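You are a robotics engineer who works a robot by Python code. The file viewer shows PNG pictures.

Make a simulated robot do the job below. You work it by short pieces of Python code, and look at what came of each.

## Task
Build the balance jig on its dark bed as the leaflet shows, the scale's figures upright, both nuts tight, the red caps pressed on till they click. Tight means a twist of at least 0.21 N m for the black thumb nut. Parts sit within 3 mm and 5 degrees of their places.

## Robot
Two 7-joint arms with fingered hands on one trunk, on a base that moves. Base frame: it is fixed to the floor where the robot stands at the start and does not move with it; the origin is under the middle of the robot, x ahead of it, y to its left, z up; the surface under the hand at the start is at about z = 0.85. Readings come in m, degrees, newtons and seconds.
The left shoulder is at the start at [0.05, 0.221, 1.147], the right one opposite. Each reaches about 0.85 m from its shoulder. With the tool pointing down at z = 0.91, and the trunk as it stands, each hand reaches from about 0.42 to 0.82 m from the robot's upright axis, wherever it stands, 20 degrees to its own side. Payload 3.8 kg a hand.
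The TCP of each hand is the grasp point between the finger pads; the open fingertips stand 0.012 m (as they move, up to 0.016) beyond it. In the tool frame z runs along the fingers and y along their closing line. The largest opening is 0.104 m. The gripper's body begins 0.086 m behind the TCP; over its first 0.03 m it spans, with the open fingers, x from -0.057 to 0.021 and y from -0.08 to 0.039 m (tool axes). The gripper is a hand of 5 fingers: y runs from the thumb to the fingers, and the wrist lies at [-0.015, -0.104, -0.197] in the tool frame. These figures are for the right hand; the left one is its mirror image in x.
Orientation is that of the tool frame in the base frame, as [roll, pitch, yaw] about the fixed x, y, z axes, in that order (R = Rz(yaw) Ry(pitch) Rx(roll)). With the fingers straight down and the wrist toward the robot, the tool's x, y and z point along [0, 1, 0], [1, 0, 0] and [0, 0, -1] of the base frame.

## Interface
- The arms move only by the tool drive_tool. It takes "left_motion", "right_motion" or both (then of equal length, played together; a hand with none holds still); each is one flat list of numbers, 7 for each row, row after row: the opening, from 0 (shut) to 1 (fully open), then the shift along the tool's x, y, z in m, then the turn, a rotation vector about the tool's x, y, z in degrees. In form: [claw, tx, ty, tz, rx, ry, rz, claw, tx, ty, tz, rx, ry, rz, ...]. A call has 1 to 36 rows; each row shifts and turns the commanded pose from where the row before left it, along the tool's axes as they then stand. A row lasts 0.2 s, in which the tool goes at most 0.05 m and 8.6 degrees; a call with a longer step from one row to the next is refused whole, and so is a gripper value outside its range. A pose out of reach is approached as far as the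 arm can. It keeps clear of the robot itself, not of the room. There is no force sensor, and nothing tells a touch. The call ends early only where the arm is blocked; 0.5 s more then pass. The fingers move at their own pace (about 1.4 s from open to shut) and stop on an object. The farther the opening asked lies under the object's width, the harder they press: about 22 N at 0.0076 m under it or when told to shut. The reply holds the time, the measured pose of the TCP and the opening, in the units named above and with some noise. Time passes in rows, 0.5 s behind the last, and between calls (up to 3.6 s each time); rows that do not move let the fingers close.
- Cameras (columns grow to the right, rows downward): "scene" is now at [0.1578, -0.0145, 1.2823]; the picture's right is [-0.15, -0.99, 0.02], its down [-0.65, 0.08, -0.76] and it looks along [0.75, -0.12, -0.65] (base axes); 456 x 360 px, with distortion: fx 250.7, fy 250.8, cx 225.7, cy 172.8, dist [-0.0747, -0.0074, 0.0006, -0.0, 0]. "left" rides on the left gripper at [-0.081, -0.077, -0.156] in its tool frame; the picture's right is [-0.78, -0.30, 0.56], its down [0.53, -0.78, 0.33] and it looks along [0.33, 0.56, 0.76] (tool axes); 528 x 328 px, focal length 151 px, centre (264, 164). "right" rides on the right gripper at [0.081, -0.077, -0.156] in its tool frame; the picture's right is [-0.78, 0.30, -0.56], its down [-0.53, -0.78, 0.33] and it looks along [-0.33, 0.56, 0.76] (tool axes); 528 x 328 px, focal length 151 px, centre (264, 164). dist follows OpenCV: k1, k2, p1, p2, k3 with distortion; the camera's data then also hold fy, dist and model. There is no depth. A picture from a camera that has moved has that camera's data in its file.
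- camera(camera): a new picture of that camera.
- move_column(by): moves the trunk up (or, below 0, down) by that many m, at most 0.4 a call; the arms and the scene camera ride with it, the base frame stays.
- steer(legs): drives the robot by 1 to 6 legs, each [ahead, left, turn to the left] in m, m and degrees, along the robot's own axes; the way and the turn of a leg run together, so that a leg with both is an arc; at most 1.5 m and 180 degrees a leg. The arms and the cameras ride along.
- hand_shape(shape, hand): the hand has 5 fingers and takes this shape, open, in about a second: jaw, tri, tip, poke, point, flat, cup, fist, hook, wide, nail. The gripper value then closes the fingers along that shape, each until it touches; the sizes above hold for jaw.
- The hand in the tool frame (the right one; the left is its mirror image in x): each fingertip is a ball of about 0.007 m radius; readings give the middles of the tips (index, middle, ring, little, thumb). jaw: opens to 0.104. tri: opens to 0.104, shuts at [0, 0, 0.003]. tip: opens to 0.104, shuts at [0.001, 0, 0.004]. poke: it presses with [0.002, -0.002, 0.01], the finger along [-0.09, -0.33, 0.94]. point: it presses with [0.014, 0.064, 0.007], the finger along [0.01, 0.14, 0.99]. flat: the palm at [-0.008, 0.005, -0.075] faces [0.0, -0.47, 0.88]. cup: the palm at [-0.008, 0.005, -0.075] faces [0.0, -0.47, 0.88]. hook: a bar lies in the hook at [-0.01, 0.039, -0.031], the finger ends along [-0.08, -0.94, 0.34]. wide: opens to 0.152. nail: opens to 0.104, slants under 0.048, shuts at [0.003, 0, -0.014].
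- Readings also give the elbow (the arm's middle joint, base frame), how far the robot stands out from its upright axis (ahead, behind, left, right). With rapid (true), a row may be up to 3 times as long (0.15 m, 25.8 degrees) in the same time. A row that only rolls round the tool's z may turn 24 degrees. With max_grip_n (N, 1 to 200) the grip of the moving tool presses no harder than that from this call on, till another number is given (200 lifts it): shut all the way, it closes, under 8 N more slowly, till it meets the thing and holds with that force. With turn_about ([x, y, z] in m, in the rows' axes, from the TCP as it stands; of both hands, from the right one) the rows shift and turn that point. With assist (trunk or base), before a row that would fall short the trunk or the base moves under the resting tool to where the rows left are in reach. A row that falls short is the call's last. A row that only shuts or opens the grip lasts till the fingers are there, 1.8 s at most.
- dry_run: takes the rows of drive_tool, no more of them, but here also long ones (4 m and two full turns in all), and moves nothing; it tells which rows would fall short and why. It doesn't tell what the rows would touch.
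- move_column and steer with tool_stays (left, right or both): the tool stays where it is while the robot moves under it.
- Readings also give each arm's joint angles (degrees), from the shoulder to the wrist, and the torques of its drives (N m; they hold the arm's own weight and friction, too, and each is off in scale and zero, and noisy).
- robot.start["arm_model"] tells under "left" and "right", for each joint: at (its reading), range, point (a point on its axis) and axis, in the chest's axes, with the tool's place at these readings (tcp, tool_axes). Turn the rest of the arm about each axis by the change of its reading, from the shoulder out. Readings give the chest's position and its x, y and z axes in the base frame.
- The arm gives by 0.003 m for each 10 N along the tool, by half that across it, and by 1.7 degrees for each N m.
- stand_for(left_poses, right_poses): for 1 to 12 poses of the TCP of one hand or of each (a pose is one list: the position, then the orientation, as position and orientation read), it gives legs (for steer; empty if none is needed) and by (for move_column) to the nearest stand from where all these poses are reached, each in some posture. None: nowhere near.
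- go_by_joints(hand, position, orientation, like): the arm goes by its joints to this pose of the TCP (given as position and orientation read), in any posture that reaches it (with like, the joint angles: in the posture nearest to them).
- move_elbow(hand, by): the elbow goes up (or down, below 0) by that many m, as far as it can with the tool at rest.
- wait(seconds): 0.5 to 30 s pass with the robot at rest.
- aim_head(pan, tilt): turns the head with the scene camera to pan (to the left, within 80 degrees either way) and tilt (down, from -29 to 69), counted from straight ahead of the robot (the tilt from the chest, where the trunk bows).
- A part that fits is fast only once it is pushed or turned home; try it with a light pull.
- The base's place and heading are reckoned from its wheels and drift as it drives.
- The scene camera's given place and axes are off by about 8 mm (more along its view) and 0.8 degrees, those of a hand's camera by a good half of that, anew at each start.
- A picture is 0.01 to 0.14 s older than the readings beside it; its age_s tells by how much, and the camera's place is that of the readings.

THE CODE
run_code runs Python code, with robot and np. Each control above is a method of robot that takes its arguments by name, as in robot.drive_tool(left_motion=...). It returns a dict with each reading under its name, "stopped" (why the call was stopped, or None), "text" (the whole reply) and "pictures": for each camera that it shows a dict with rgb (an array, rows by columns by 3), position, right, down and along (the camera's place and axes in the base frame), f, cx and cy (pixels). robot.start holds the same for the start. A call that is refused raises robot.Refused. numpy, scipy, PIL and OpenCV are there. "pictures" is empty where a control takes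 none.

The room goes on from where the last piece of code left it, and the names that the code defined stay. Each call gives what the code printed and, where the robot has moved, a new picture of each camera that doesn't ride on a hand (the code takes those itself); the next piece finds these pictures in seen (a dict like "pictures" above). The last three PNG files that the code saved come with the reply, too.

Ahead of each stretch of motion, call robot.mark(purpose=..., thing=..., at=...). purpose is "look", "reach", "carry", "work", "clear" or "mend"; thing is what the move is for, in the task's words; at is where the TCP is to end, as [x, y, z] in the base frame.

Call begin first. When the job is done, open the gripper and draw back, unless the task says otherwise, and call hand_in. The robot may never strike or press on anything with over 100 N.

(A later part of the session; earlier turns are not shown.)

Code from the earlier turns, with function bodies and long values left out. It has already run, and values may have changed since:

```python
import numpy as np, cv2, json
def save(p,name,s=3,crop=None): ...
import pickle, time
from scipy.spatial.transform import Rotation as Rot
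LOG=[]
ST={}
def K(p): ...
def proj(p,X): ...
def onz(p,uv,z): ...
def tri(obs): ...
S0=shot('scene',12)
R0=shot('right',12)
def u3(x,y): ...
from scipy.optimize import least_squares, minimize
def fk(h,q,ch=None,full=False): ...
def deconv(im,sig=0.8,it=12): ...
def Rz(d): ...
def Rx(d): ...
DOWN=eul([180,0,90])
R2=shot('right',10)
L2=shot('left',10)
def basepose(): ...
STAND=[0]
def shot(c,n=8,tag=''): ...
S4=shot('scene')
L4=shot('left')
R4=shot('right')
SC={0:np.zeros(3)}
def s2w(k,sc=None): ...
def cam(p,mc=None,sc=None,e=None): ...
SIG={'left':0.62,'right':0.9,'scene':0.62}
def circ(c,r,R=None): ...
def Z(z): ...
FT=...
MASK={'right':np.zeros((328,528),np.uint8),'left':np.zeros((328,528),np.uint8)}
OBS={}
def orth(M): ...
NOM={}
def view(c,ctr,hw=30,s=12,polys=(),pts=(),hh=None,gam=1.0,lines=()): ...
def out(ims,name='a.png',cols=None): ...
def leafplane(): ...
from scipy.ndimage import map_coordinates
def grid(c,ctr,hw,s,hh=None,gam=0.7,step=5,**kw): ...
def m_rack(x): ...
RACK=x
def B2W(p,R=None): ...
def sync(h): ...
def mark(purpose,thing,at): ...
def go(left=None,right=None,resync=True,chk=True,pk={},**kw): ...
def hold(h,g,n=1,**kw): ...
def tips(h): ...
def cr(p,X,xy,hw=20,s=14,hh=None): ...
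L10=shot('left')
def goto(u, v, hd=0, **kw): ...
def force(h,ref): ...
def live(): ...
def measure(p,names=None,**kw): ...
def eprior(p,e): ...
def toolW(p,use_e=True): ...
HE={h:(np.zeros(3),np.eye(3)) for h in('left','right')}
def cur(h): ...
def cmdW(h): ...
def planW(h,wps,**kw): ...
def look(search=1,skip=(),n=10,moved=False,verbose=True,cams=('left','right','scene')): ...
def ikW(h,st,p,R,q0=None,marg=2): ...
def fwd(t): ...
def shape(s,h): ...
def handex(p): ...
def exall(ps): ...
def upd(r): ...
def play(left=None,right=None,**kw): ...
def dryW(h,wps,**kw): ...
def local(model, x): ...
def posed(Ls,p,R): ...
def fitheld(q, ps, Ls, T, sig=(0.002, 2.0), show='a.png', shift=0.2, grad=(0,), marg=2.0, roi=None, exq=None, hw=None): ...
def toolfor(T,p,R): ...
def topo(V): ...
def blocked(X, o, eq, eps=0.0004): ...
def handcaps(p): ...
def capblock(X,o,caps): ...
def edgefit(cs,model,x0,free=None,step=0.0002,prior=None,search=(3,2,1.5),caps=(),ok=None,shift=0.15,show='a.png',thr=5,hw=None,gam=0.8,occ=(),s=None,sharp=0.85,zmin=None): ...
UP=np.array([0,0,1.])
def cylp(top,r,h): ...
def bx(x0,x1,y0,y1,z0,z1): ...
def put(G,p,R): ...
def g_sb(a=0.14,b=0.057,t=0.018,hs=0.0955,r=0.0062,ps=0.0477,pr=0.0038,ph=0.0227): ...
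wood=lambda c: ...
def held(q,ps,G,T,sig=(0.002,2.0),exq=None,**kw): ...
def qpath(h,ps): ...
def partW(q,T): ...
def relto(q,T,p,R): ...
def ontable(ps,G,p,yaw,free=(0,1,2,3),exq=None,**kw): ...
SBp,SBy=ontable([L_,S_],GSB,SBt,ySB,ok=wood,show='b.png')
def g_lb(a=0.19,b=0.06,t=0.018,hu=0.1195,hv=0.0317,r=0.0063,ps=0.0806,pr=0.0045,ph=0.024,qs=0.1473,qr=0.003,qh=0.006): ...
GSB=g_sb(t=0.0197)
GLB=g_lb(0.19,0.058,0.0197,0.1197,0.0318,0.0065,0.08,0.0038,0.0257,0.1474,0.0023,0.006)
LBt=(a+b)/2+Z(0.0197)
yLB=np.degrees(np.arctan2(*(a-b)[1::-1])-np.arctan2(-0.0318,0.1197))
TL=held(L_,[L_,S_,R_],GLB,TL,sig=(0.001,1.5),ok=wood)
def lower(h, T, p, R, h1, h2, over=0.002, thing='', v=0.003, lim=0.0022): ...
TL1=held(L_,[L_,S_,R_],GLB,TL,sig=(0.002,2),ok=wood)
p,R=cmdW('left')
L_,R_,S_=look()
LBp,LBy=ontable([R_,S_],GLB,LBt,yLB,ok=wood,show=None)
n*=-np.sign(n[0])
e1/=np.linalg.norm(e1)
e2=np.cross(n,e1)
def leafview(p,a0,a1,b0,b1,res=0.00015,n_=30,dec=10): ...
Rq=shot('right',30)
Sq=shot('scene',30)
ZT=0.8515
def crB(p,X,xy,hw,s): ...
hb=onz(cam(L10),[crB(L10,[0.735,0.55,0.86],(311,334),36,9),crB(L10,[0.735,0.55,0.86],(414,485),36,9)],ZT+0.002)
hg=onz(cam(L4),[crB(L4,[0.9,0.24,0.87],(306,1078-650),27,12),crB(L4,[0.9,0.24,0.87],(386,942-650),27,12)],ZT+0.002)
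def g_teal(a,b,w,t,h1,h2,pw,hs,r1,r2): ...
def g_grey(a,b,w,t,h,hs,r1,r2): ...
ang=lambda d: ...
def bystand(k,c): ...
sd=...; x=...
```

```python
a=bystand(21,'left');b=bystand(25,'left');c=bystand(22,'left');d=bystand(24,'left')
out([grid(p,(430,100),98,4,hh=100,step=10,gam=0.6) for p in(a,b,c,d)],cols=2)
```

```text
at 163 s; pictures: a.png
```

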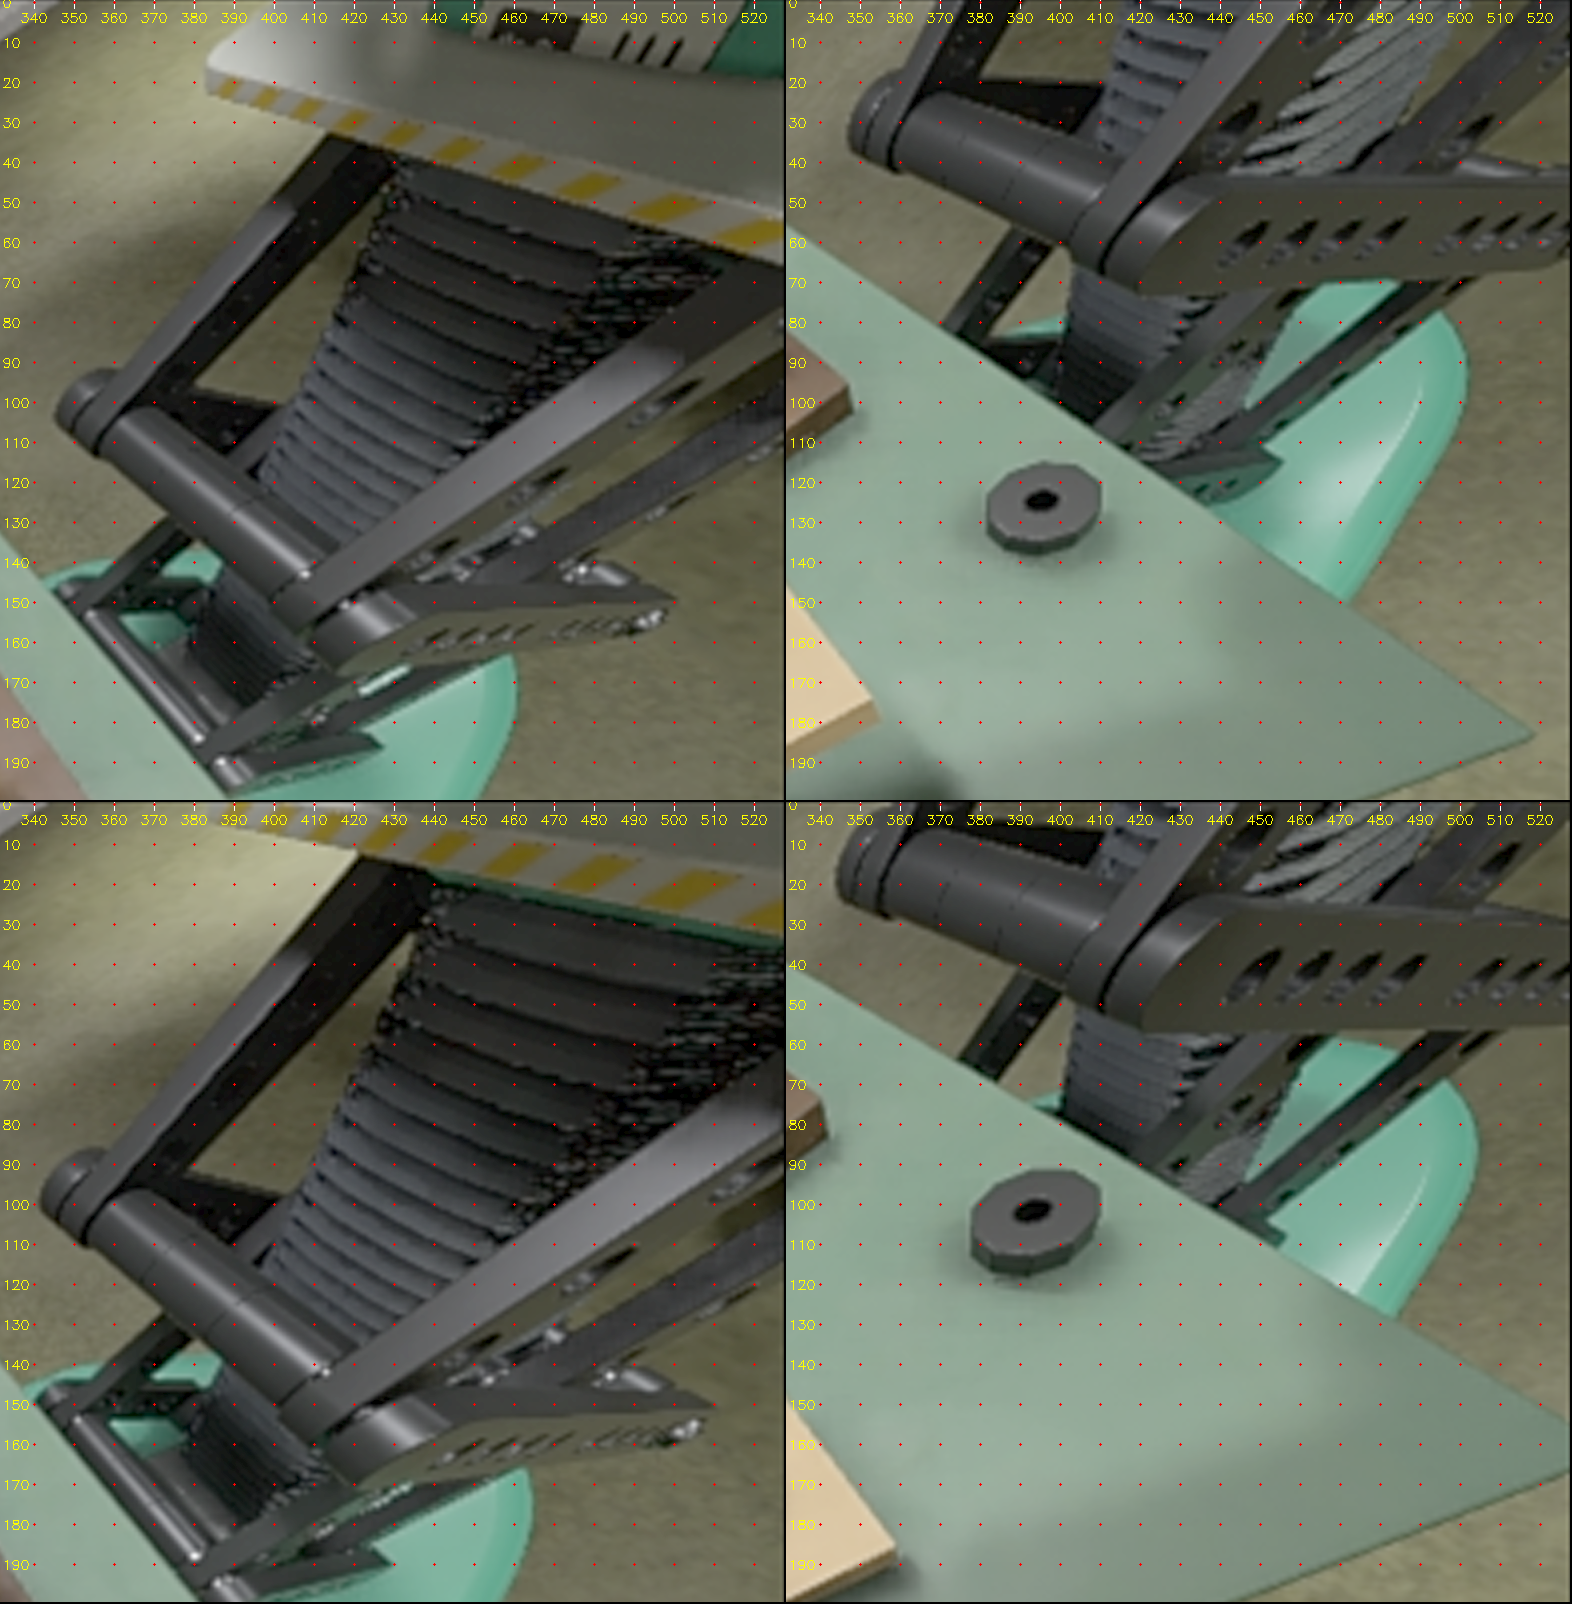

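```python
b0=np.array([0.061,0.269,0])
print('knee',tri([(cam(a),(346,102)),(cam(b),(348,32)),(cam(c),(342,97)),(cam(d),(345,18))])[0]-b0)
X,e=tri([(cam(a),(383,21)),(cam(c),(385,0))]);print('platform corner',X-b0,e)
X,e=tri([(cam(a),(420,31)),(cam(c),(426,11))]);print('stripe',X-b0,e)
X,e=tri([(cam(a),(499,52)),(cam(c),(506,21))]);print('stripe',X-b0,e)
TEp=np.array([0.7366,0.5544,ZT]);TEy=-178.9;GRp=np.array([0.8928,0.2522,ZT]);GRy=-57.7
gc=GRp+Rz(GRy)@[0.0465,0,0.04]
for h,sts in(('left',((0.165,0.1),(0.19,0.1),(0.19,0.16))),('right',((0.165,0.28),(0.19,0.26)))):
    for st in sts:
        for t in(0,10,20):
            R=Rz(GRy)@Rx(t)@DOWN;print(h,st,t,ikW(h,st,gc,R),'cam u',round((gc+R@NOM[h][0])[0],3))
```

```text
knee [ 0.1515 -0.1283  0.7334]
platform corner [ 0.0942 -0.1083  0.9154] [array([ 0.4, -0.1]), array([-0.5,  0.2])]
stripe [ 0.0632 -0.0524  0.8937] [array([-0.6,  0.1]), array([ 0.8, -0.2])]
stripe [0.1812 0.1169 0.973 ] [array([-16.7,   3.6]), array([24.7, -7.4])]
left (0.165, 0.1) 0 ([90, 1, -54, 7, 85, -65, -62], np.float64(39.6)) cam u 0.808
left (0.165, 0.1) 10 ([91, -1, -56, 4, 83, -58, -66], np.float64(12.8)) cam u 0.786
left (0.165, 0.1) 20 ([83, 13, -61, 37, 72, -53, -48], np.float64(0.1)) cam u 0.767
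left (0.19, 0.1) 0 ([91, 0, -54, 4, 86, -66, -63], np.float64(15.4)) cam u 0.808
left (0.19, 0.1) 10 ([83, 13, -57, 36, 77, -60, -49], np.float64(0.1)) cam u 0.786
left (0.19, 0.1) 20 ([79, 20, -62, 53, 68, -54, -39], np.float64(0.1)) cam u 0.767
left (0.19, 0.16) 0 ([91, -4, -55, 5, 84, -63, -57], np.float64(20.0)) cam u 0.808
left (0.19, 0.16) 10 ([84, 5, -59, 30, 75, -58, -45], np.float64(0.1)) cam u 0.786
left (0.19, 0.16) 20 ([81, 13, -64, 48, 65, -53, -34], np.float64(0.0)) cam u 0.767
right (0.165, 0.28) 0 ([92, -18, -86, 4, -135, 78, -95], np.float64(50.1)) cam u 0.945
right (0.165, 0.28) 10 ([91, -17, -84, 5, -136, 70, -89], np.float64(22.2)) cam u 0.921
right (0.165, 0.28) 20 ([89, -4, -83, 29, -141, 71, -75], np.float64(0.0)) cam u 0.896
right (0.19, 0.26) 0 ([92, -19, -86, 6, -135, 80, -92], np.float64(36.1)) cam u 0.945
right (0.19, 0.26) 10 ([92, -20, -83, 4, -136, 72, -87], np.float64(7.1)) cam u 0.921
right (0.19, 0.26) 20 ([88, 1, -84, 43, -142, 78, -68], np.float64(0.0)) cam u 0.896
at 163 s; pictures: none, as the robot has not moved
```

```python
c1,c2=cam(S4),cam(R4)
pins0=[tri([(cam(S0),u3(*a)),(cam(R2),u3(*b))])[0] for a,b in[((413,641),(385,316)),((928,738),(515,875)),((713,577),(636,548)),((750,583),(647,584)),((694,653),(523,577)),((734,660),(534,619))]];print(np.array(pins0))
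def g_bed(a,b,t,P,r1,h1,r2,h2):
    return [bx(-a/2,a/2,-b/2,b/2,-t,0)]+[cylp([P[2*i],P[2*i+1],h1 if i<2 else h2],r1 if i<2 else r2,h1 if i<2 else h2) for i in range(6)],[]
bc=np.array([0.473,0.0955,0.873]);P0=(np.array(pins0)-bc)[:,:2].ravel()
vs=[S0,R0,L2,R2,S4,R4,bystand(14,'scene')]
def mb(x): return put(g_bed(x[4],x[5],x[6],x[7:19],*x[19:]),x[:3],Rz(x[3]))
x,sd=edgefit([cam(q) for q in vs],mb,np.r_[bc,0.2,0.162,0.725,0.021,P0,0.0038,0.016,0.0028,0.011],free=[0,1,3,4,5,6]+list(range(7,23)),step=[2e-4]*3+[.05]+[2e-4]*19,show=None,search=(4,3,2,1.5),thr=6)
print(x,(sd*1e3).round(2),edgefit.D.round(2));BED=x;GBED=mb(x)
PINS=[q[:24].mean(0) for q in GBED[0][1:]];print(np.array(PINS))
ims=[]
for q in(R2,S4,bystand(27,'scene')):
    for X in(PINS[0],PINS[1],(PINS[2]+PINS[3])/2,(PINS[4]+PINS[5])/2):
        c=cam(q);ims.append(view(c,proj(c,X-Z(0.006))[0],14,12,GBED[0][1:],gam=0.7))
out(ims,cols=4)
```

```text
[[ 0.4148  0.2769  0.8915]
 [ 0.4174 -0.0619  0.8914]
 [ 0.528   0.0922  0.8854]
 [ 0.5282  0.0643  0.8854]
 [ 0.454   0.0916  0.886 ]
 [ 0.4542  0.0641  0.8861]]
[ 0.4738  0.0941  0.873   0.3415  0.159   0.7175  0.0196 -0.0579  0.1832 -0.0579 -0.1553  0.055  -0.0017  0.0549 -0.0295 -0.0197 -0.0016 -0.0199 -0.0297
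  0.0028  0.0199  0.002   0.0117] [0.08 0.11 8.2  0.07 0.21 0.18 0.18 0.23 0.29 0.3  0.24 0.23 0.22 0.23 0.2  0.22 0.29 0.29 0.11 0.55 0.08 0.35] [[ 0.05  0.05]
 [-0.01  0.09]
 [-0.02 -0.01]
 [ 0.04  0.07]
 [-0.01  0.01]
 [-0.33  0.2 ]
 [-0.14 -0.2 ]]
[[ 0.4148  0.277   0.8929]
 [ 0.4169 -0.0615  0.8929]
 [ 0.5288  0.0927  0.8847]
 [ 0.529   0.065   0.8847]
 [ 0.4541  0.0923  0.8847]
 [ 0.4541  0.0643  0.8847]]
at 163 s; pictures: a.png
```

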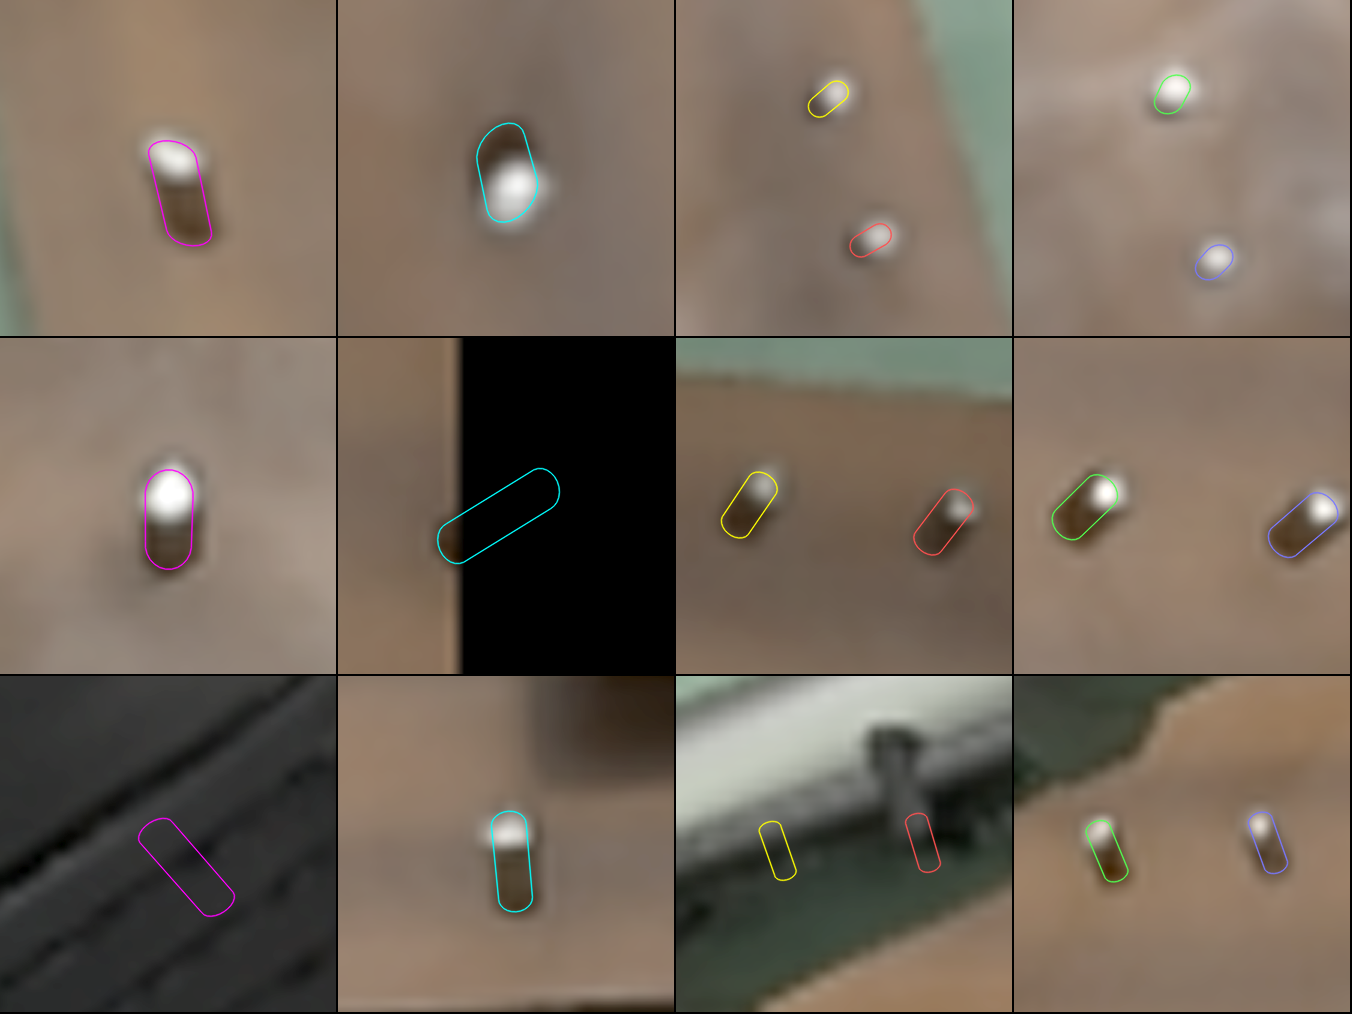

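```python
STAT={}
def setstat(k,G): STAT[k]=(G[0],G[1],[topo(q) for q in G[0]])
setstat('bed',([GBED[0][0]],[]))
setstat('rack',([m_rack(RACK)[0]],[]))
def armcaps(st,stand):
    A,t=s2w(stand);C=[];ch=(np.array(st['chest position']),orth(np.array(st['chest axes']).T))
    for h in('left','right'):
        pp,RR,pts,axs=fk(h,st[h+'_joint angles'],ch,True);W=pts@A.T+t
        C+=[(W[1],W[3],0.06,0.06),(W[3],(W[3]+W[5])/2,0.055,0.04),((W[3]+W[5])/2,W[5],0.04,0.045),(W[5],W[6],0.045,0.045)]
    return C
def edgeobs(c,names,caps,sr,thr=8):
    o=c['position'];P0=[];P1=[];EQ=[t[1] for k in STAT for t in STAT[k][2]]
    for k in names:
        pcs,cu,TP=STAT[k]
        for q,(E,eq) in zip(pcs,TP):
            if len(q)>12: continue
            for a,b,n1,n2 in E:
                v=o-q[a];f1,f2=n1@v>0,n2@v>0
                if (f1 or f2) and min(q[a][2],q[b][2])>q[:,2].max()-1e-3:
                    n=max(2,int(np.linalg.norm(q[b]-q[a])/0.004));ts=(np.arange(n)+.5)/n
                    P0.append(q[a]+np.outer(ts,q[b]-q[a]));P1.append(np.tile((q[b]-q[a])/np.linalg.norm(q[b]-q[a]),(n,1)))
    X=np.vstack(P0);Dn=np.vstack(P1);cc=(X-o)@c['R'];k=(cc[:,2]>0.04)&(np.hypot(cc[:,0],cc[:,1])<cc[:,2]*(1.3 if 'dist' in c else 2.2));X,Dn=X[k],Dn[k]
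    if not len(X): return None
    uv=proj(c,X);Hh,W=c['rgb'].shape[:2];k=(uv[:,0]>6)&(uv[:,0]<W-7)&(uv[:,1]>6)&(uv[:,1]<Hh-7)&~capblock(X,o,caps)
    for eq in EQ: k&=~blocked(X,o,eq,0.001)
    if c['cam'] in MASK:
        ui=np.clip(uv,0,[W-1,Hh-1]).astype(int);k&=MASK[c['cam']][ui[:,1],ui[:,0]]==0
    X,Dn,uv=X[k],Dn[k],uv[k]
    if len(X)<3: return None
    tg=proj(c,X+Dn*0.001)-uv;ln=np.linalg.norm(tg,axis=1);tg/=ln[:,None];nr=np.c_[tg[:,1],-tg[:,0]]
    g=np.arange(-sr-1,sr+1.01,0.25);im=c['rgb'].astype(float)
    Q=uv[:,None,None]+nr[:,None,None]*g[None,:,None,None]+tg[:,None,None]*np.array([-.8,0,.8])[None,None,:,None]
    Pf=np.stack([map_coordinates(im[...,ch],[Q[...,1],Q[...,0]],order=3,mode='nearest').mean(2) for ch in range(3)],2)
    G=np.linalg.norm(Pf[:,4:]-Pf[:,:-4],axis=2);gg=g[2:-2]
    pk=(G[:,1:-1]>=G[:,:-2])&(G[:,1:-1]>=G[:,2:]);sc_=np.where(pk,G[:,1:-1]*np.exp(-(gg[1:-1]/(sr*1.1))**2),0);i0=sc_.argmax(1)+1;ii=np.arange(len(X))
    A,B,C=G[ii,i0-1],G[ii,i0],G[ii,i0+1];dd=gg[i0]+0.25*0.5*(A-C)/np.minimum(A-2*B+C,-1e-6);k=(sc_.max(1)>0)&(B>thr)
    return X[k],nr[k],(uv+nr*dd[:,None])[k],(np.minimum(B/25,1)*np.sqrt(np.minimum(1,ln*4/1.5)))[k]
def loc(ps,verbose=True,fix=False,EO=None):
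    k=ps[0]['stand'];ob=[[(FT[n][0],uv) for (i,n),uv in OBS.items() if i==p['id'] and n in FT] for p in ps];s0=SC[k].copy();EO=EO or [None]*len(ps)
    ob=[(np.array([a for a,_ in o]),np.array([b for _,b in o])) if o else None for o in ob]
    rob=lambda q,s:np.sign(q)*s*np.sqrt(np.log1p((q/s)**2))
    def f(x,s):
        sc=dict(SC);sc[k]=x[:3];r=[(x[:3]-s0)/(np.array([5e-4,5e-4,6e-4]) if fix else 0.05)]
        for j,(p,o,eo) in enumerate(zip(ps,ob,EO)):
            e=x[3+6*j:9+6*j];r.append(eprior(p,e));c=cam(p,None,sc,e)
            if o: r.append(rob((proj(c,o[0])-o[1]).ravel(),s)/0.22)
            if eo is not None and len(eo[0]): r.append(rob(((proj(c,eo[0])-eo[2])*eo[1]).sum(1),s*0.8)*eo[3]/1.0)
        return np.concatenate(r)
    x=np.r_[SC[k],np.concatenate([p.get('e',np.zeros(6)) for p in ps])]
    for s in(2,0.5): x=least_squares(f,x,x_scale=0.001,args=(s,),max_nfev=30).x
    SC[k]=x[:3].copy()
    for j,p in enumerate(ps): p['e']=x[3+6*j:9+6*j].copy()
    if verbose:
        s='stand %d base %s'%(k,B2W(basepose()[0])[:2])
        for p,eo in zip(ps,EO):
            c=cam(p);rs={n:np.linalg.norm(proj(c,FT[n][0])[0]-uv) for (i,n),uv in OBS.items() if i==p['id'] and n in FT}
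            s+='\n  %s pts %d'%(p['cam'],len(rs))+''.join(' !%s %.1f'%(n,v) for n,v in rs.items() if v>0.7)
            if eo is not None and len(eo[0]): s+=' edges %d med %.2f'%(len(eo[0]),np.median(np.abs(((proj(c,eo[0])-eo[2])*eo[1]).sum(1))))
            if p['cam']!='scene': s+=' tcp off %s'%((toolW(p)[0]-toolW(p,False)[0])*1e3).round(1)
        print(s)
def look(skip=(),n=10,moved=False,verbose=True,cams=('left','right','scene')):
    if not moved: STAND[0]+=1
    k=STAND[0]
    if k not in SC: SC[k]=SC[max(j for j in SC if j<k)].copy()
    ps=[shot(c,n) for c in cams];names=[k for k in live() if k not in skip]
    for it,sr in enumerate((5,2,1) if moved else (2,1)):
        caps=armcaps(ST,k)+sum([handcaps(p) for p in ps if p['cam']!='scene'],[]);EO=[]
        for p in ps:
            c=cam(p);cp=[q for q in caps if min(np.linalg.norm(q[0]+(q[1]-q[0])*t-c['position']) for t in(0,.5,1))>q[2]+0.012]
            nn=[n_ for n_ in names if not capblock(FT[n_][0][None],c['position'],cp)[0]]
            if nn: measure(p,nn,search=sr,qmax=0.42,show=False)
            EO.append(edgeobs(c,[n_ for n_ in STAT if n_ not in skip],cp,sr+0.7))
        loc(ps,verbose and sr==1,fix=not moved,EO=EO)
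    for p in ps:
        if p['cam']!='scene':
            a,A=toolW(p);b,B=toolW(p,False);HE[p['cam']]=(a-b,A@B.T)
    return ps
setstat('sb',put(GSB,SBp,Rz(SBy)));setstat('lb',put(GLB,LBp,Rz(LBy)))
t0=time.time();L_,R_,S_=look(skip=('lb',));print(time.time()-t0)
LBp,LBy=ontable([R_,S_],GLB,LBp,LBy,ok=wood,show=None);setstat('lb',put(GLB,LBp,Rz(LBy)))
GTE=g_teal(0.018,0.0465,0.053,0.0004,0.018,0.034,0.0077,0.0337,0.0048,0.0039);GGR=g_grey(0.0175,0.0465,0.0535,0.0004,0.0528,0.0337,0.0048,0.0036)
TEp=np.array([0.7366,0.5544,0.8527]);GRp=np.array([0.8928,0.2522,0.8524])
gc=GRp+Rz(GRy)@[0.0468,0,0.038]
mark('reach','grey bracket',gc)
go(right=[((0.42,-0.34,1.03),)])
goto(0.192,0.10)
upd(robot.aim_head(pan=10,tilt=34))
L_,R_,S_=look(moved=True)
```

```text
stand 30 base [-0.0293 -0.0734]
  left pts 4 edges 321 med 0.16 tcp off [ 0.6 -0.3  0.4]
  right pts 2 edges 103 med 0.07 tcp off [-1.1  1.  -0.5]
  scene pts 2 edges 407 med 0.14
12.466897249221802
pos [ 0.4746 -0.1548  0.8937] yaw 89.6 moved mm [0.3 0.6 0.1] -0.05 +- [0.2 0.2 0.3] px [[0.11, -0.11], [-0.07, 0.11]]
right W [ 0.4192 -0.3371  1.0321] yaw/tilt [ 0.2  0.1 -0.6] w 0.0503 | err mm [-0.8  2.9  2.1] deg [-0.   0.1 -0. ] q [  97   82  -73  131 -108   78 -129]
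base T [0.1923 0.0988 0.    ] hd -20.4 stopped None dt 2.5
stand 31 base [0.191  0.0981]
  left pts 3 edges 22 med 0.40 tcp off [0.1 0.4 0.3]
  right pts 3 edges 157 med 0.31 tcp off [-0.7 -0.4  0.5]
  scene pts 8 edges 534 med 0.17
at 169 s; pictures: scene
```

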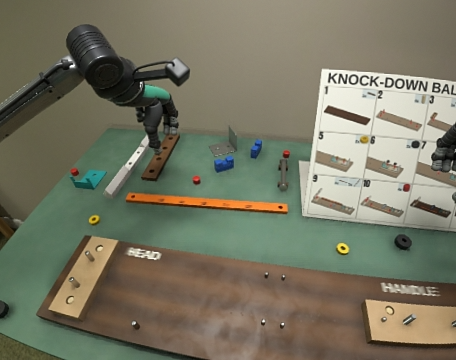

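```python
gc=GRp+Rz(GRy)@[0.047,-0.003,0.037];Rl=Rz(GRy)@Rx(20)@DOWN
sync('left');wps=[(gc+[-0.04,0.01,0.09],Rz(GRy+10)@Rx(17)@DOWN,0.3),(gc+Z(0.06),Rl,0.25),(gc+Z(0.035),Rl,0.25)]
qpath('left',planW('left',wps,blend=0.03))
go(left=wps,pk=dict(blend=0.03))
```

```text
n 11 min [ 71.  21. -60.  55.  55. -84. -37.   0.] max [ 82.  57. -50. 114.  67. -58.  43.   0.]
left W [0.9151 0.211  0.9268] yaw/tilt [ 18.3 -10.4 -57.1] w 0.024 | err mm [-0.3  0.1  2.4] deg [-0.2 -0.3 -0.1] q [ 80  21 -58  56  66 -59 -38]
at 171 s; pictures: scene
```

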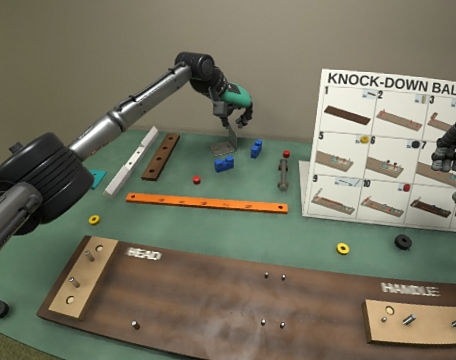

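```python
L_,R_,S_=look()
GRp,GRy=ontable([L_,S_],GGR,GRp,GRy,free=(0,1,3),thr=4,search=(2,1.5,1.5));save(L_,'b.png',2.5)
```

```text
stand 32 base [0.1913 0.0979]
  left pts 1 tcp off [-0.3 -0.6  0.1]
  right pts 3 edges 157 med 0.29 tcp off [-0.8 -0.1  0.4]
  scene pts 7 edges 558 med 0.17
pos [0.8923 0.2528 0.8524] yaw -57.86 moved mm [-0.5  0.6  0. ] -0.16 +- [  0.2   0.2 201.2] px [[-0.04, 0.06], [0.13, -0.07]]
at 171 s; pictures: a.png, b.png
```

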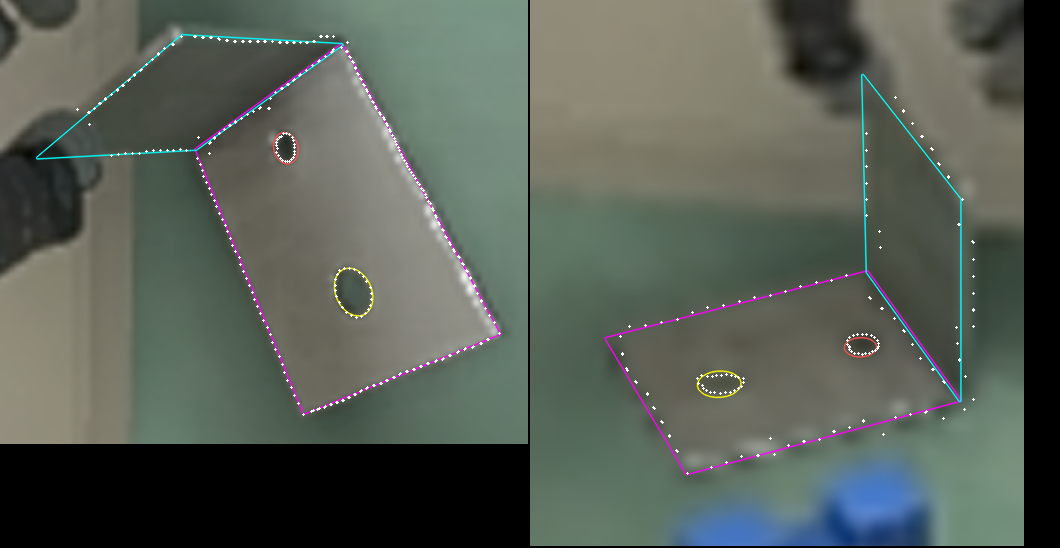

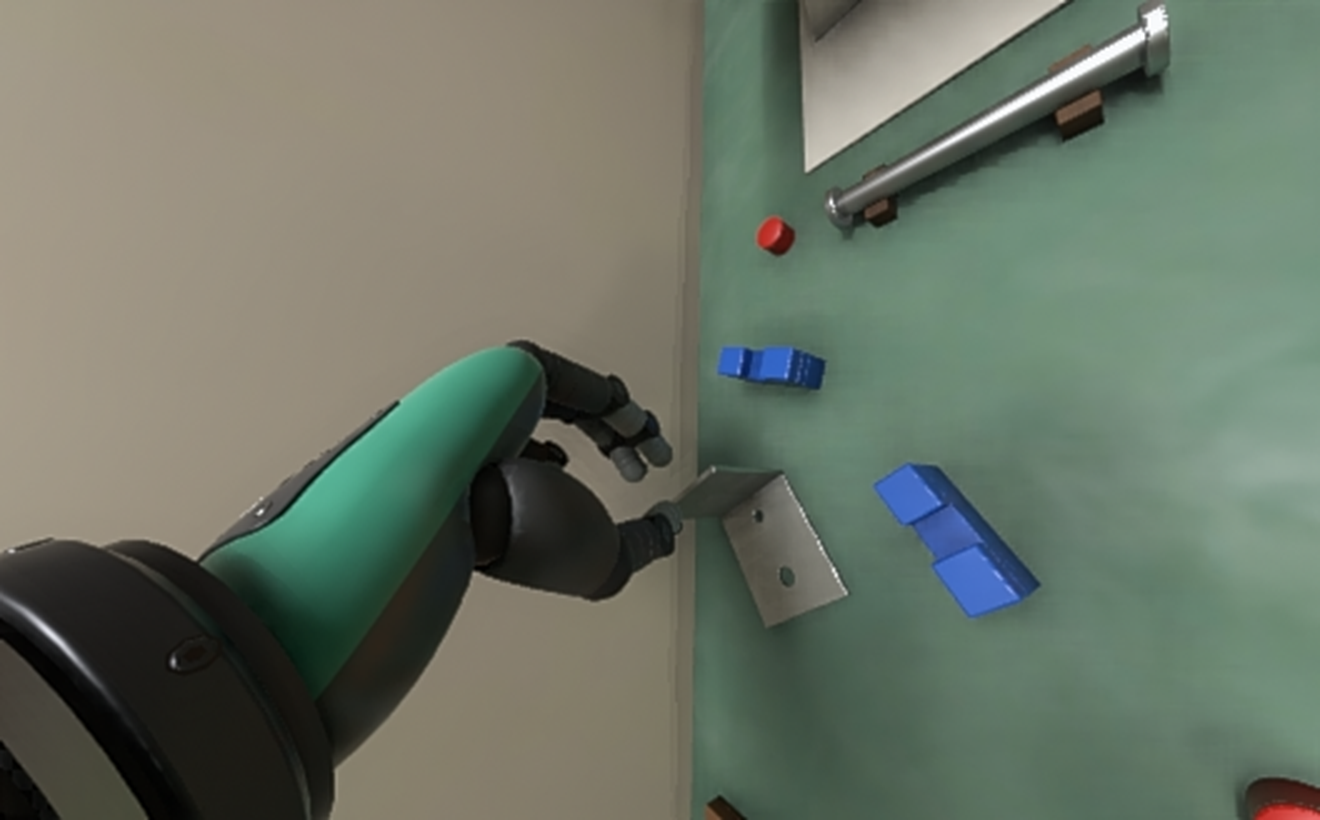

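```python
LGR=L_
gc=GRp+Rz(GRy)@[0.0472,-0.003,0.037];Rl=Rz(GRy)@Rx(20)@DOWN
go(left=[(gc,Rl,0.22)],pk=dict(v=0.014))
hold('left',0.0,1,max_grip_n=16);print(tips('left')[[0,1,4]])
pg_,Rg_=cur('left');TG=(Rg_.T@(GRp-pg_),Rg_.T@Rz(GRy))
mark('carry','grey bracket',(0.475,-0.242,0.93))
go(left=[(gc+Z(0.012),Rl),(gc+[-0.01,0,0.06],Rl)],resync=False,pk=dict(v=0.018,blend=0.01));print(tips('left')[[0,1,4]])
L_,R_,S_=look(verbose=False)
TG=held(L_,[L_,S_],GGR,TG,sig=(0.003,5),thr=4,search=(5,3,2,1.5))
pa,A=partW(L_,TG);print(np.degrees(Rot.from_matrix(Rz(-GRy)@A).as_rotvec()))
```

```text
left W [0.9139 0.2126 0.8875] yaw/tilt [ 18.6  -9.9 -57.2] w 0.0241 | err mm [-0.9  1.4 -1.9] deg [ 0.3 -0.   0.1] q [ 77  21 -60  54  66 -55 -39]
left W [0.9139 0.2126 0.8877] yaw/tilt [ 18.6 -10.  -57.2] w 0.0007 | err mm [-0.9  1.4 -1.7] deg [ 0.3 -0.   0.1] q [ 77  21 -60  54  66 -55 -39]
[[-0.0083  0.0051  0.0035]
 [ 0.0089  0.0065  0.0033]
 [ 0.     -0.0082  0.0039]]
left W [0.9043 0.2112 0.9477] yaw/tilt [ 18.6 -10.  -57.3] w 0.0006 | err mm [-0.6  0.  -1.7] deg [ 0.3 -0.  -0. ] q [ 81  23 -59  61  66 -61 -34]
[[-0.0084  0.0036  0.0037]
 [ 0.0089  0.0065  0.0033]
 [ 0.001  -0.0071  0.002 ]]
moved mm [-3.   5.2  5.4] deg [ 4.39  1.57 -1.22] +- [0.3 0.2 0.3] [0.23 0.24 0.26] px [[-0.1, 0.02], [-0.01, 0.21]]
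[ 1.0163  4.4883 -1.2693]
at 176 s; pictures: scene, a.png
```

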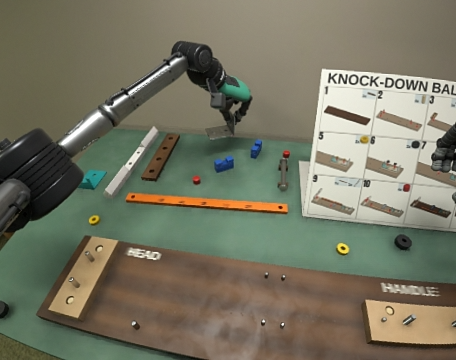

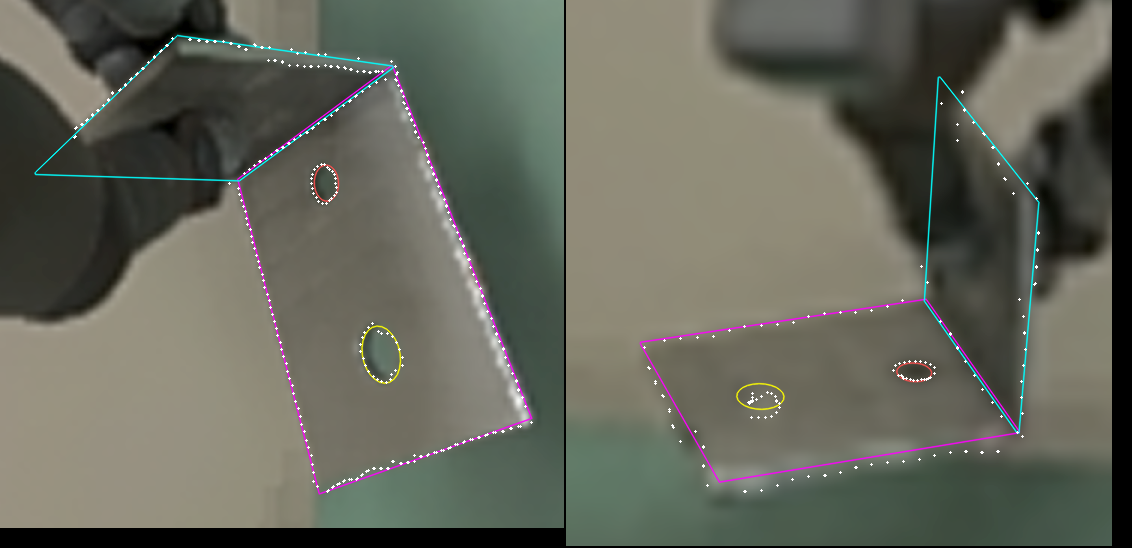

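```python
def onLB(s,z=0): return LBp+Rz(LBy)@[s,0,z]
GRt=onLB(-0.04,0.001);GRty=LBy-180;TEt=onLB(0.04,0.001);TEty=LBy
print(GRt,TEt)
go(left=[toolfor(TG,(0.82,0.24,0.95),Rz(-68)),toolfor(TG,(0.70,0.19,0.96),Rz(-90))],pk=dict(blend=0.04))
goto(-0.01,-0.07)
upd(robot.aim_head(pan=-5,tilt=38))
L_,R_,S_=look(moved=True)
wl=[toolfor(TG,GRt+Z(0.06),Rz(GRty)),toolfor(TG,GRt+Z(0.036),Rz(GRty))];sync('left');qpath('left',planW('left',wl))
go(left=wl,right=[((0.46,-0.46,1.0),)],pk=dict(v=0.035,blend=0.03))
```

```text
[ 0.4743 -0.1948  0.8947] [ 0.4748 -0.1148  0.8947]
left W [0.6995 0.1413 0.995 ] yaw/tilt [ 11.4 -17.9 -87. ] w 0.0006 | err mm [1.1 0.3 1.1] deg [-0.2  0.4 -0. ] q [ 71  42 -53 108  84 -68 -38]
base T [-0.0107 -0.0667  0.    ] hd -20.5 stopped None dt 2.5
stand 34 base [-0.0117 -0.0688]
  left pts 1 edges 309 med 0.10 tcp off [-0.5 -1.1  1.1]
  right pts 3 edges 294 med 0.13 tcp off [-0.5  0.5 -0.1]
  scene pts 2 edges 575 med 0.14
n 8 min [ 72.   9. -68.  92.  62. -68. -35.   0.] max [ 79.  40. -54. 108.  81. -64. -18.   0.]
left W [ 0.4721 -0.2451  0.9651] yaw/tilt [ 11.7 -18.5 -87.3] w 0.0 | err mm [-0.2 -1.3  0.5] deg [-0.3 -0.2  0. ] q [ 77  10 -68  93  62 -64 -18]
right W [ 0.4601 -0.4596  1.0007] yaw/tilt [ 0.3  0.  -0.5] w 0.0503 | err mm [0.1 0.4 0.7] deg [0.1 0.1 0. ] q [  91   94  -75  118 -102   64 -152]
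at 184 s; pictures: scene
```

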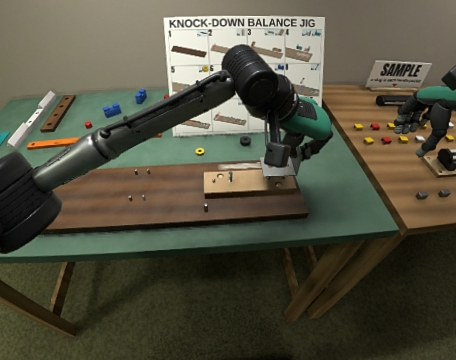

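```python
L_,R_,S_=look()
TG=held(L_,[L_,S_,R_],GGR,TG,sig=(0.002,2),thr=4,search=(3,2,1.5));relto(L_,TG,GRt,Rz(GRty))
out([view(cam(p),proj(cam(p),onLB(-0.055,0.015))[0],40,7,STAT['lb'][0],gam=0.7) for p in(L_,S_,R_)],'b.png')
```

```text
stand 35 base [-0.012  -0.0682]
  left pts 0 edges 148 med 0.20 tcp off [-0.5 -0.6  0.7]
  right pts 1 edges 109 med 0.12 tcp off [-0.9  0.5 -0.5]
  scene pts 2 edges 467 med 0.14
moved mm [ 3.1 -0.6 -1.3] deg [ 0.66 -0.84 -1.2 ] +- [0.2 0.1 0.2] [0.19 0.24 0.16] px [[0.11, -0.02], [0.05, 0.05], [0.18, -0.11]]
part-target mm [ 2.6 -1.  34.7] deg [ 0.55 -0.99 -1.2 ]
at 184 s; pictures: a.png, b.png
```

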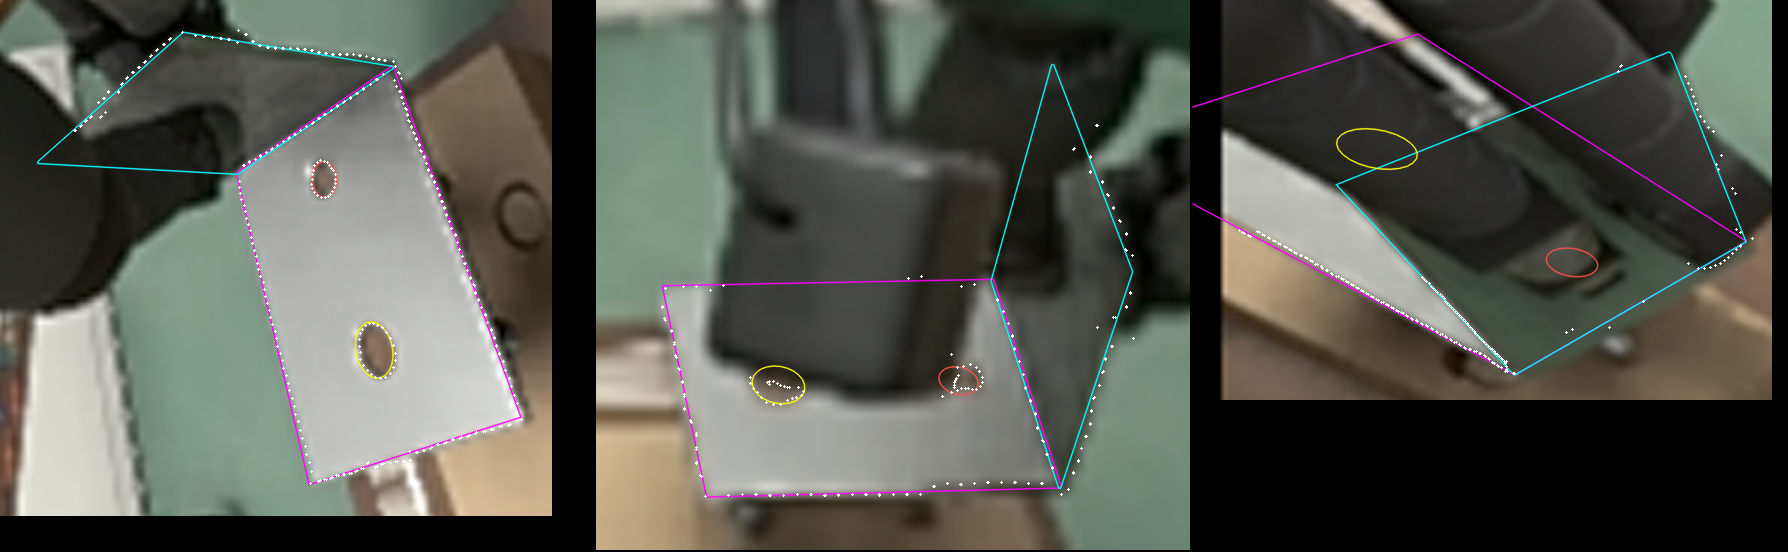

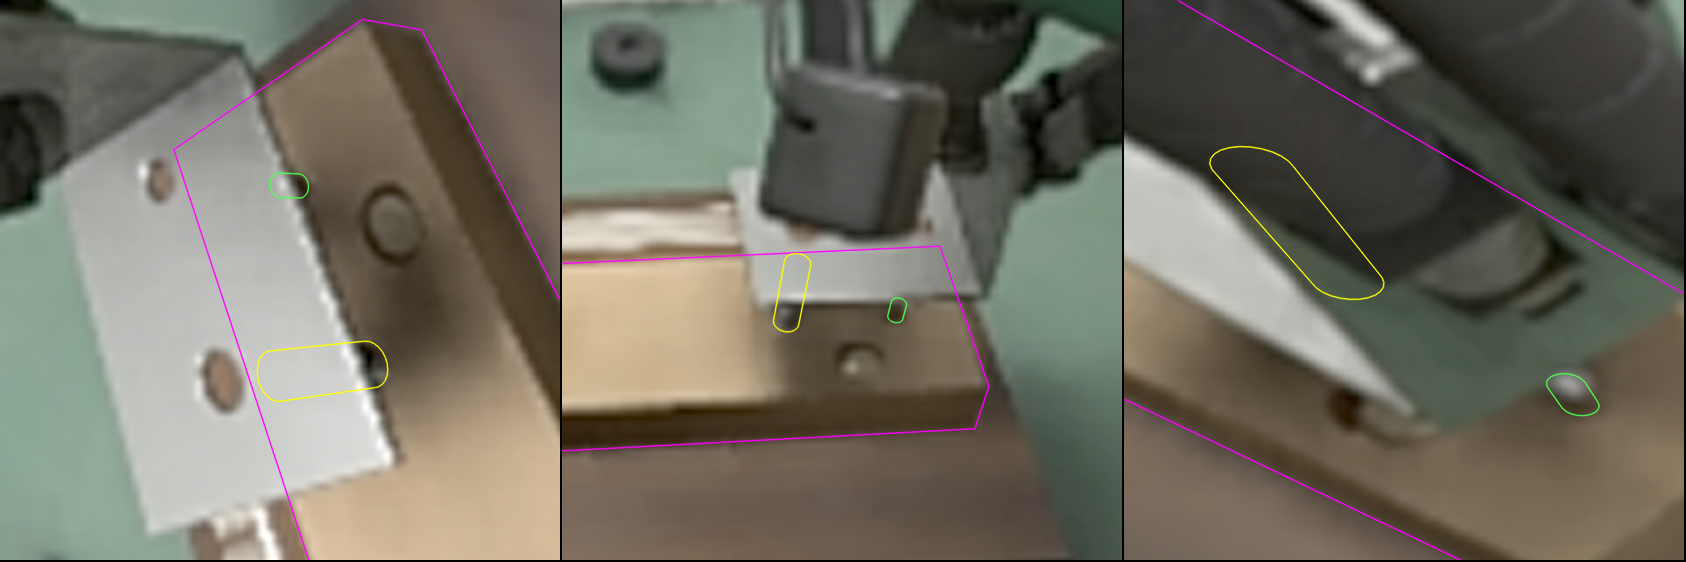

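```python
mark('work','grey bracket',toolfor(TG,GRt,Rz(GRty))[0])
go(left=[toolfor(TG,GRt+Z(0.031),Rz(GRty)),toolfor(TG,GRt+Z(0.0265),Rz(GRty))],pk=dict(v=0.004,blend=0.002))
L_,R_,S_=look(verbose=False)
TG=held(L_,[L_,S_,R_],GGR,TG,sig=(0.001,1),thr=4,search=(2,1.5),show=None);relto(L_,TG,GRt,Rz(GRty))
Gw=put(GGR,*partW(L_,TG))
out([view(cam(p),proj(cam(p),onLB(-0.04,0.025))[0],16,16,o,gam=0.9) for o in([],[Gw[1][0][0],circ(onLB(-0.04,0.0257),0.0038)]) for p in(L_,S_)],'b.png',cols=2)
```

```text
left W [ 0.4713 -0.2431  0.9572] yaw/tilt [ 11.  -17.8 -86.1] w 0.0 | err mm [ 0.5 -0.2  0.2] deg [ 0.2 -0.1  0.1] q [ 76  10 -68  93  61 -63 -17]
moved mm [-0.3  0.2  0.6] deg [-0.07 -0.06  0.31] +- [0.2 0.1 0.2] [0.19 0.23 0.15] px [[0.22, -0.09], [0.16, 0.04], [0.1, -0.25]]
part-target mm [ 0.7  0.5 27.6] deg [ 0.1  -0.29  0.44]
at 185 s; pictures: scene, b.png
```

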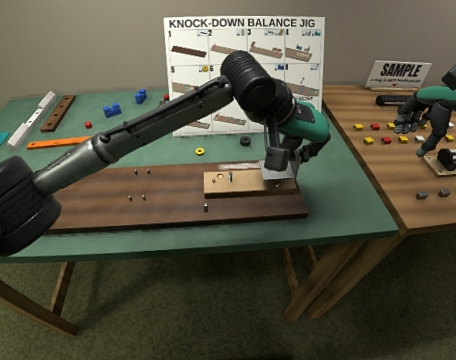

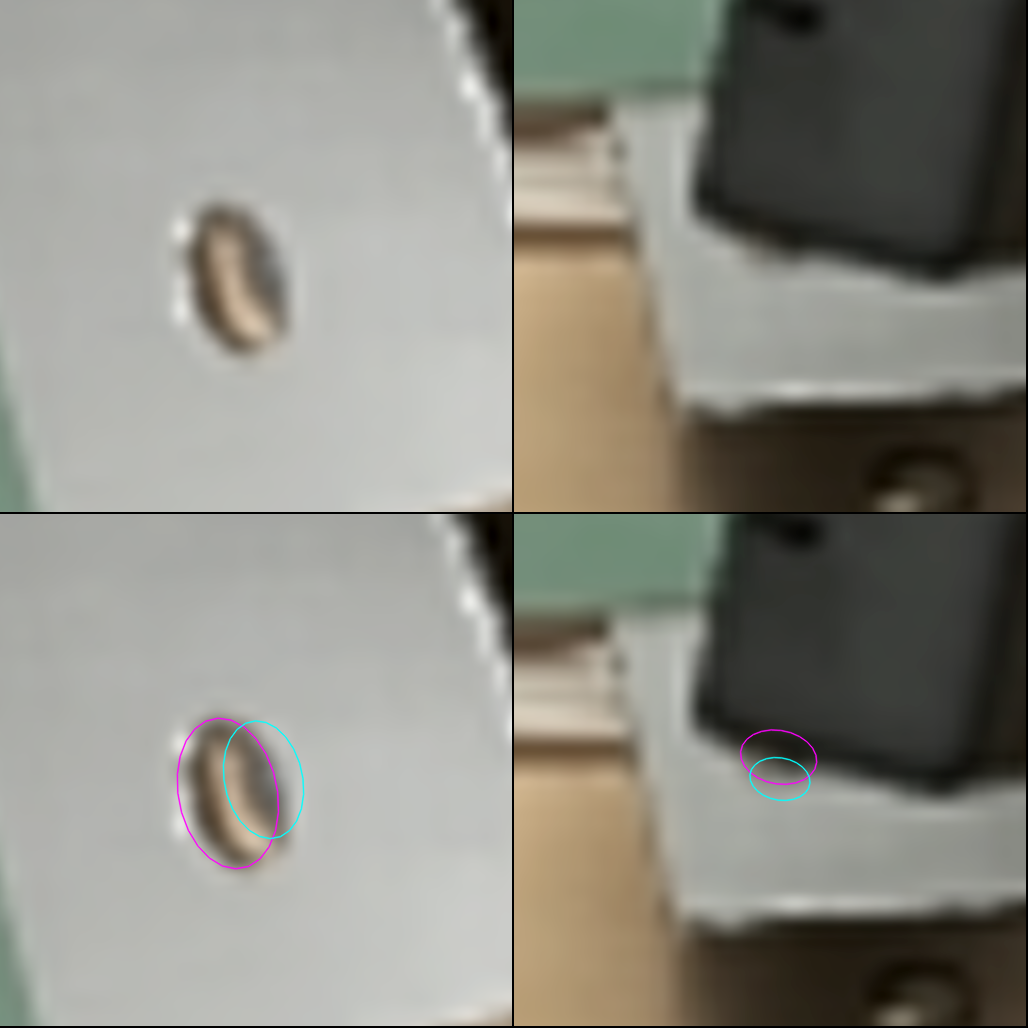

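```python
ref=dict(ST)
go(left=[toolfor(TG,GRt+Z(0.025),Rz(GRty)),toolfor(TG,GRt+Z(0.018),Rz(GRty))],pk=dict(v=0.002,blend=0.001));print(force('left',ref)[0].round(1))
L_=shot('left');L_['e']=LOG[-4]['e'] if LOG[-4]['cam']=='left' else np.zeros(6)
TG1=held(L_,[L_],GGR,TG,sig=(0.002,3),thr=4,search=(3,2,1.5),show='a.png');relto(L_,TG1,GRt,Rz(GRty))
```

```text
left W [ 0.4711 -0.2421  0.9488] yaw/tilt [ 10.7 -17.5 -86.7] w 0.0 | err mm [0.2 1.1 0.9] deg [ 0.1  0.3 -0.1] q [ 75  10 -68  92  62 -63 -18]
[-1.6  1.3  0.5]
moved mm [-1.5  0.5  1.2] deg [0.01 0.58 0.4 ] +- [0.3 0.2 0.3] [0.24 0.25 0.26] px [[-0.01, 0.0]]
part-target mm [-1.3  1.6 20.3] deg [0.16 0.83 0.26]
at 187 s; pictures: scene, a.png
```

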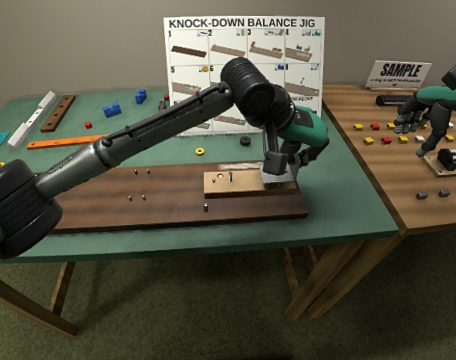

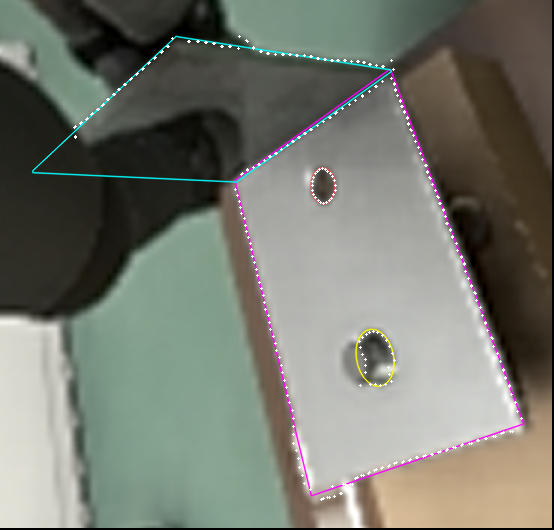

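```python
pt,Rt=toolfor(TG,GRt,Rz(GRty));pt=pt+[0,-0.0006,0]
go(left=[(pt+Z(0.008),Rt),(pt+Z(0.002),Rt)],resync=False,pk=dict(v=0.003,blend=0.001));print(force('left',ref)[0].round(1))
L_,R_,S_=look(verbose=False)
TG1=held(L_,[L_,S_,R_],GGR,TG,sig=(0.002,3),thr=4,search=(3,2,1.5),show='a.png');relto(L_,TG1,GRt,Rz(GRty))
out([view(cam(L_),proj(cam(L_),onLB(-0.06,0.005))[0],36,9,gam=0.9)],'b.png')
```

```text
left W [ 0.4706 -0.2426  0.9329] yaw/tilt [ 10.6 -17.5 -86.7] w 0.0 | err mm [-0.3  1.1  1. ] deg [ 0.1  0.3 -0.1] q [ 74  10 -69  92  60 -61 -18]
[-1.3  0.7  0.7]
moved mm [1.2 0.1 0.7] deg [ 1.69  0.22 -1.49] +- [0.2 0.1 0.2] [0.21 0.26 0.15] px [[0.2, -0.03], [0.24, 0.02], [0.12, -0.25]]
part-target mm [0.6 0.7 3.7] deg [ 1.77  0.54 -1.64]
at 188 s; pictures: scene, a.png, b.png
```

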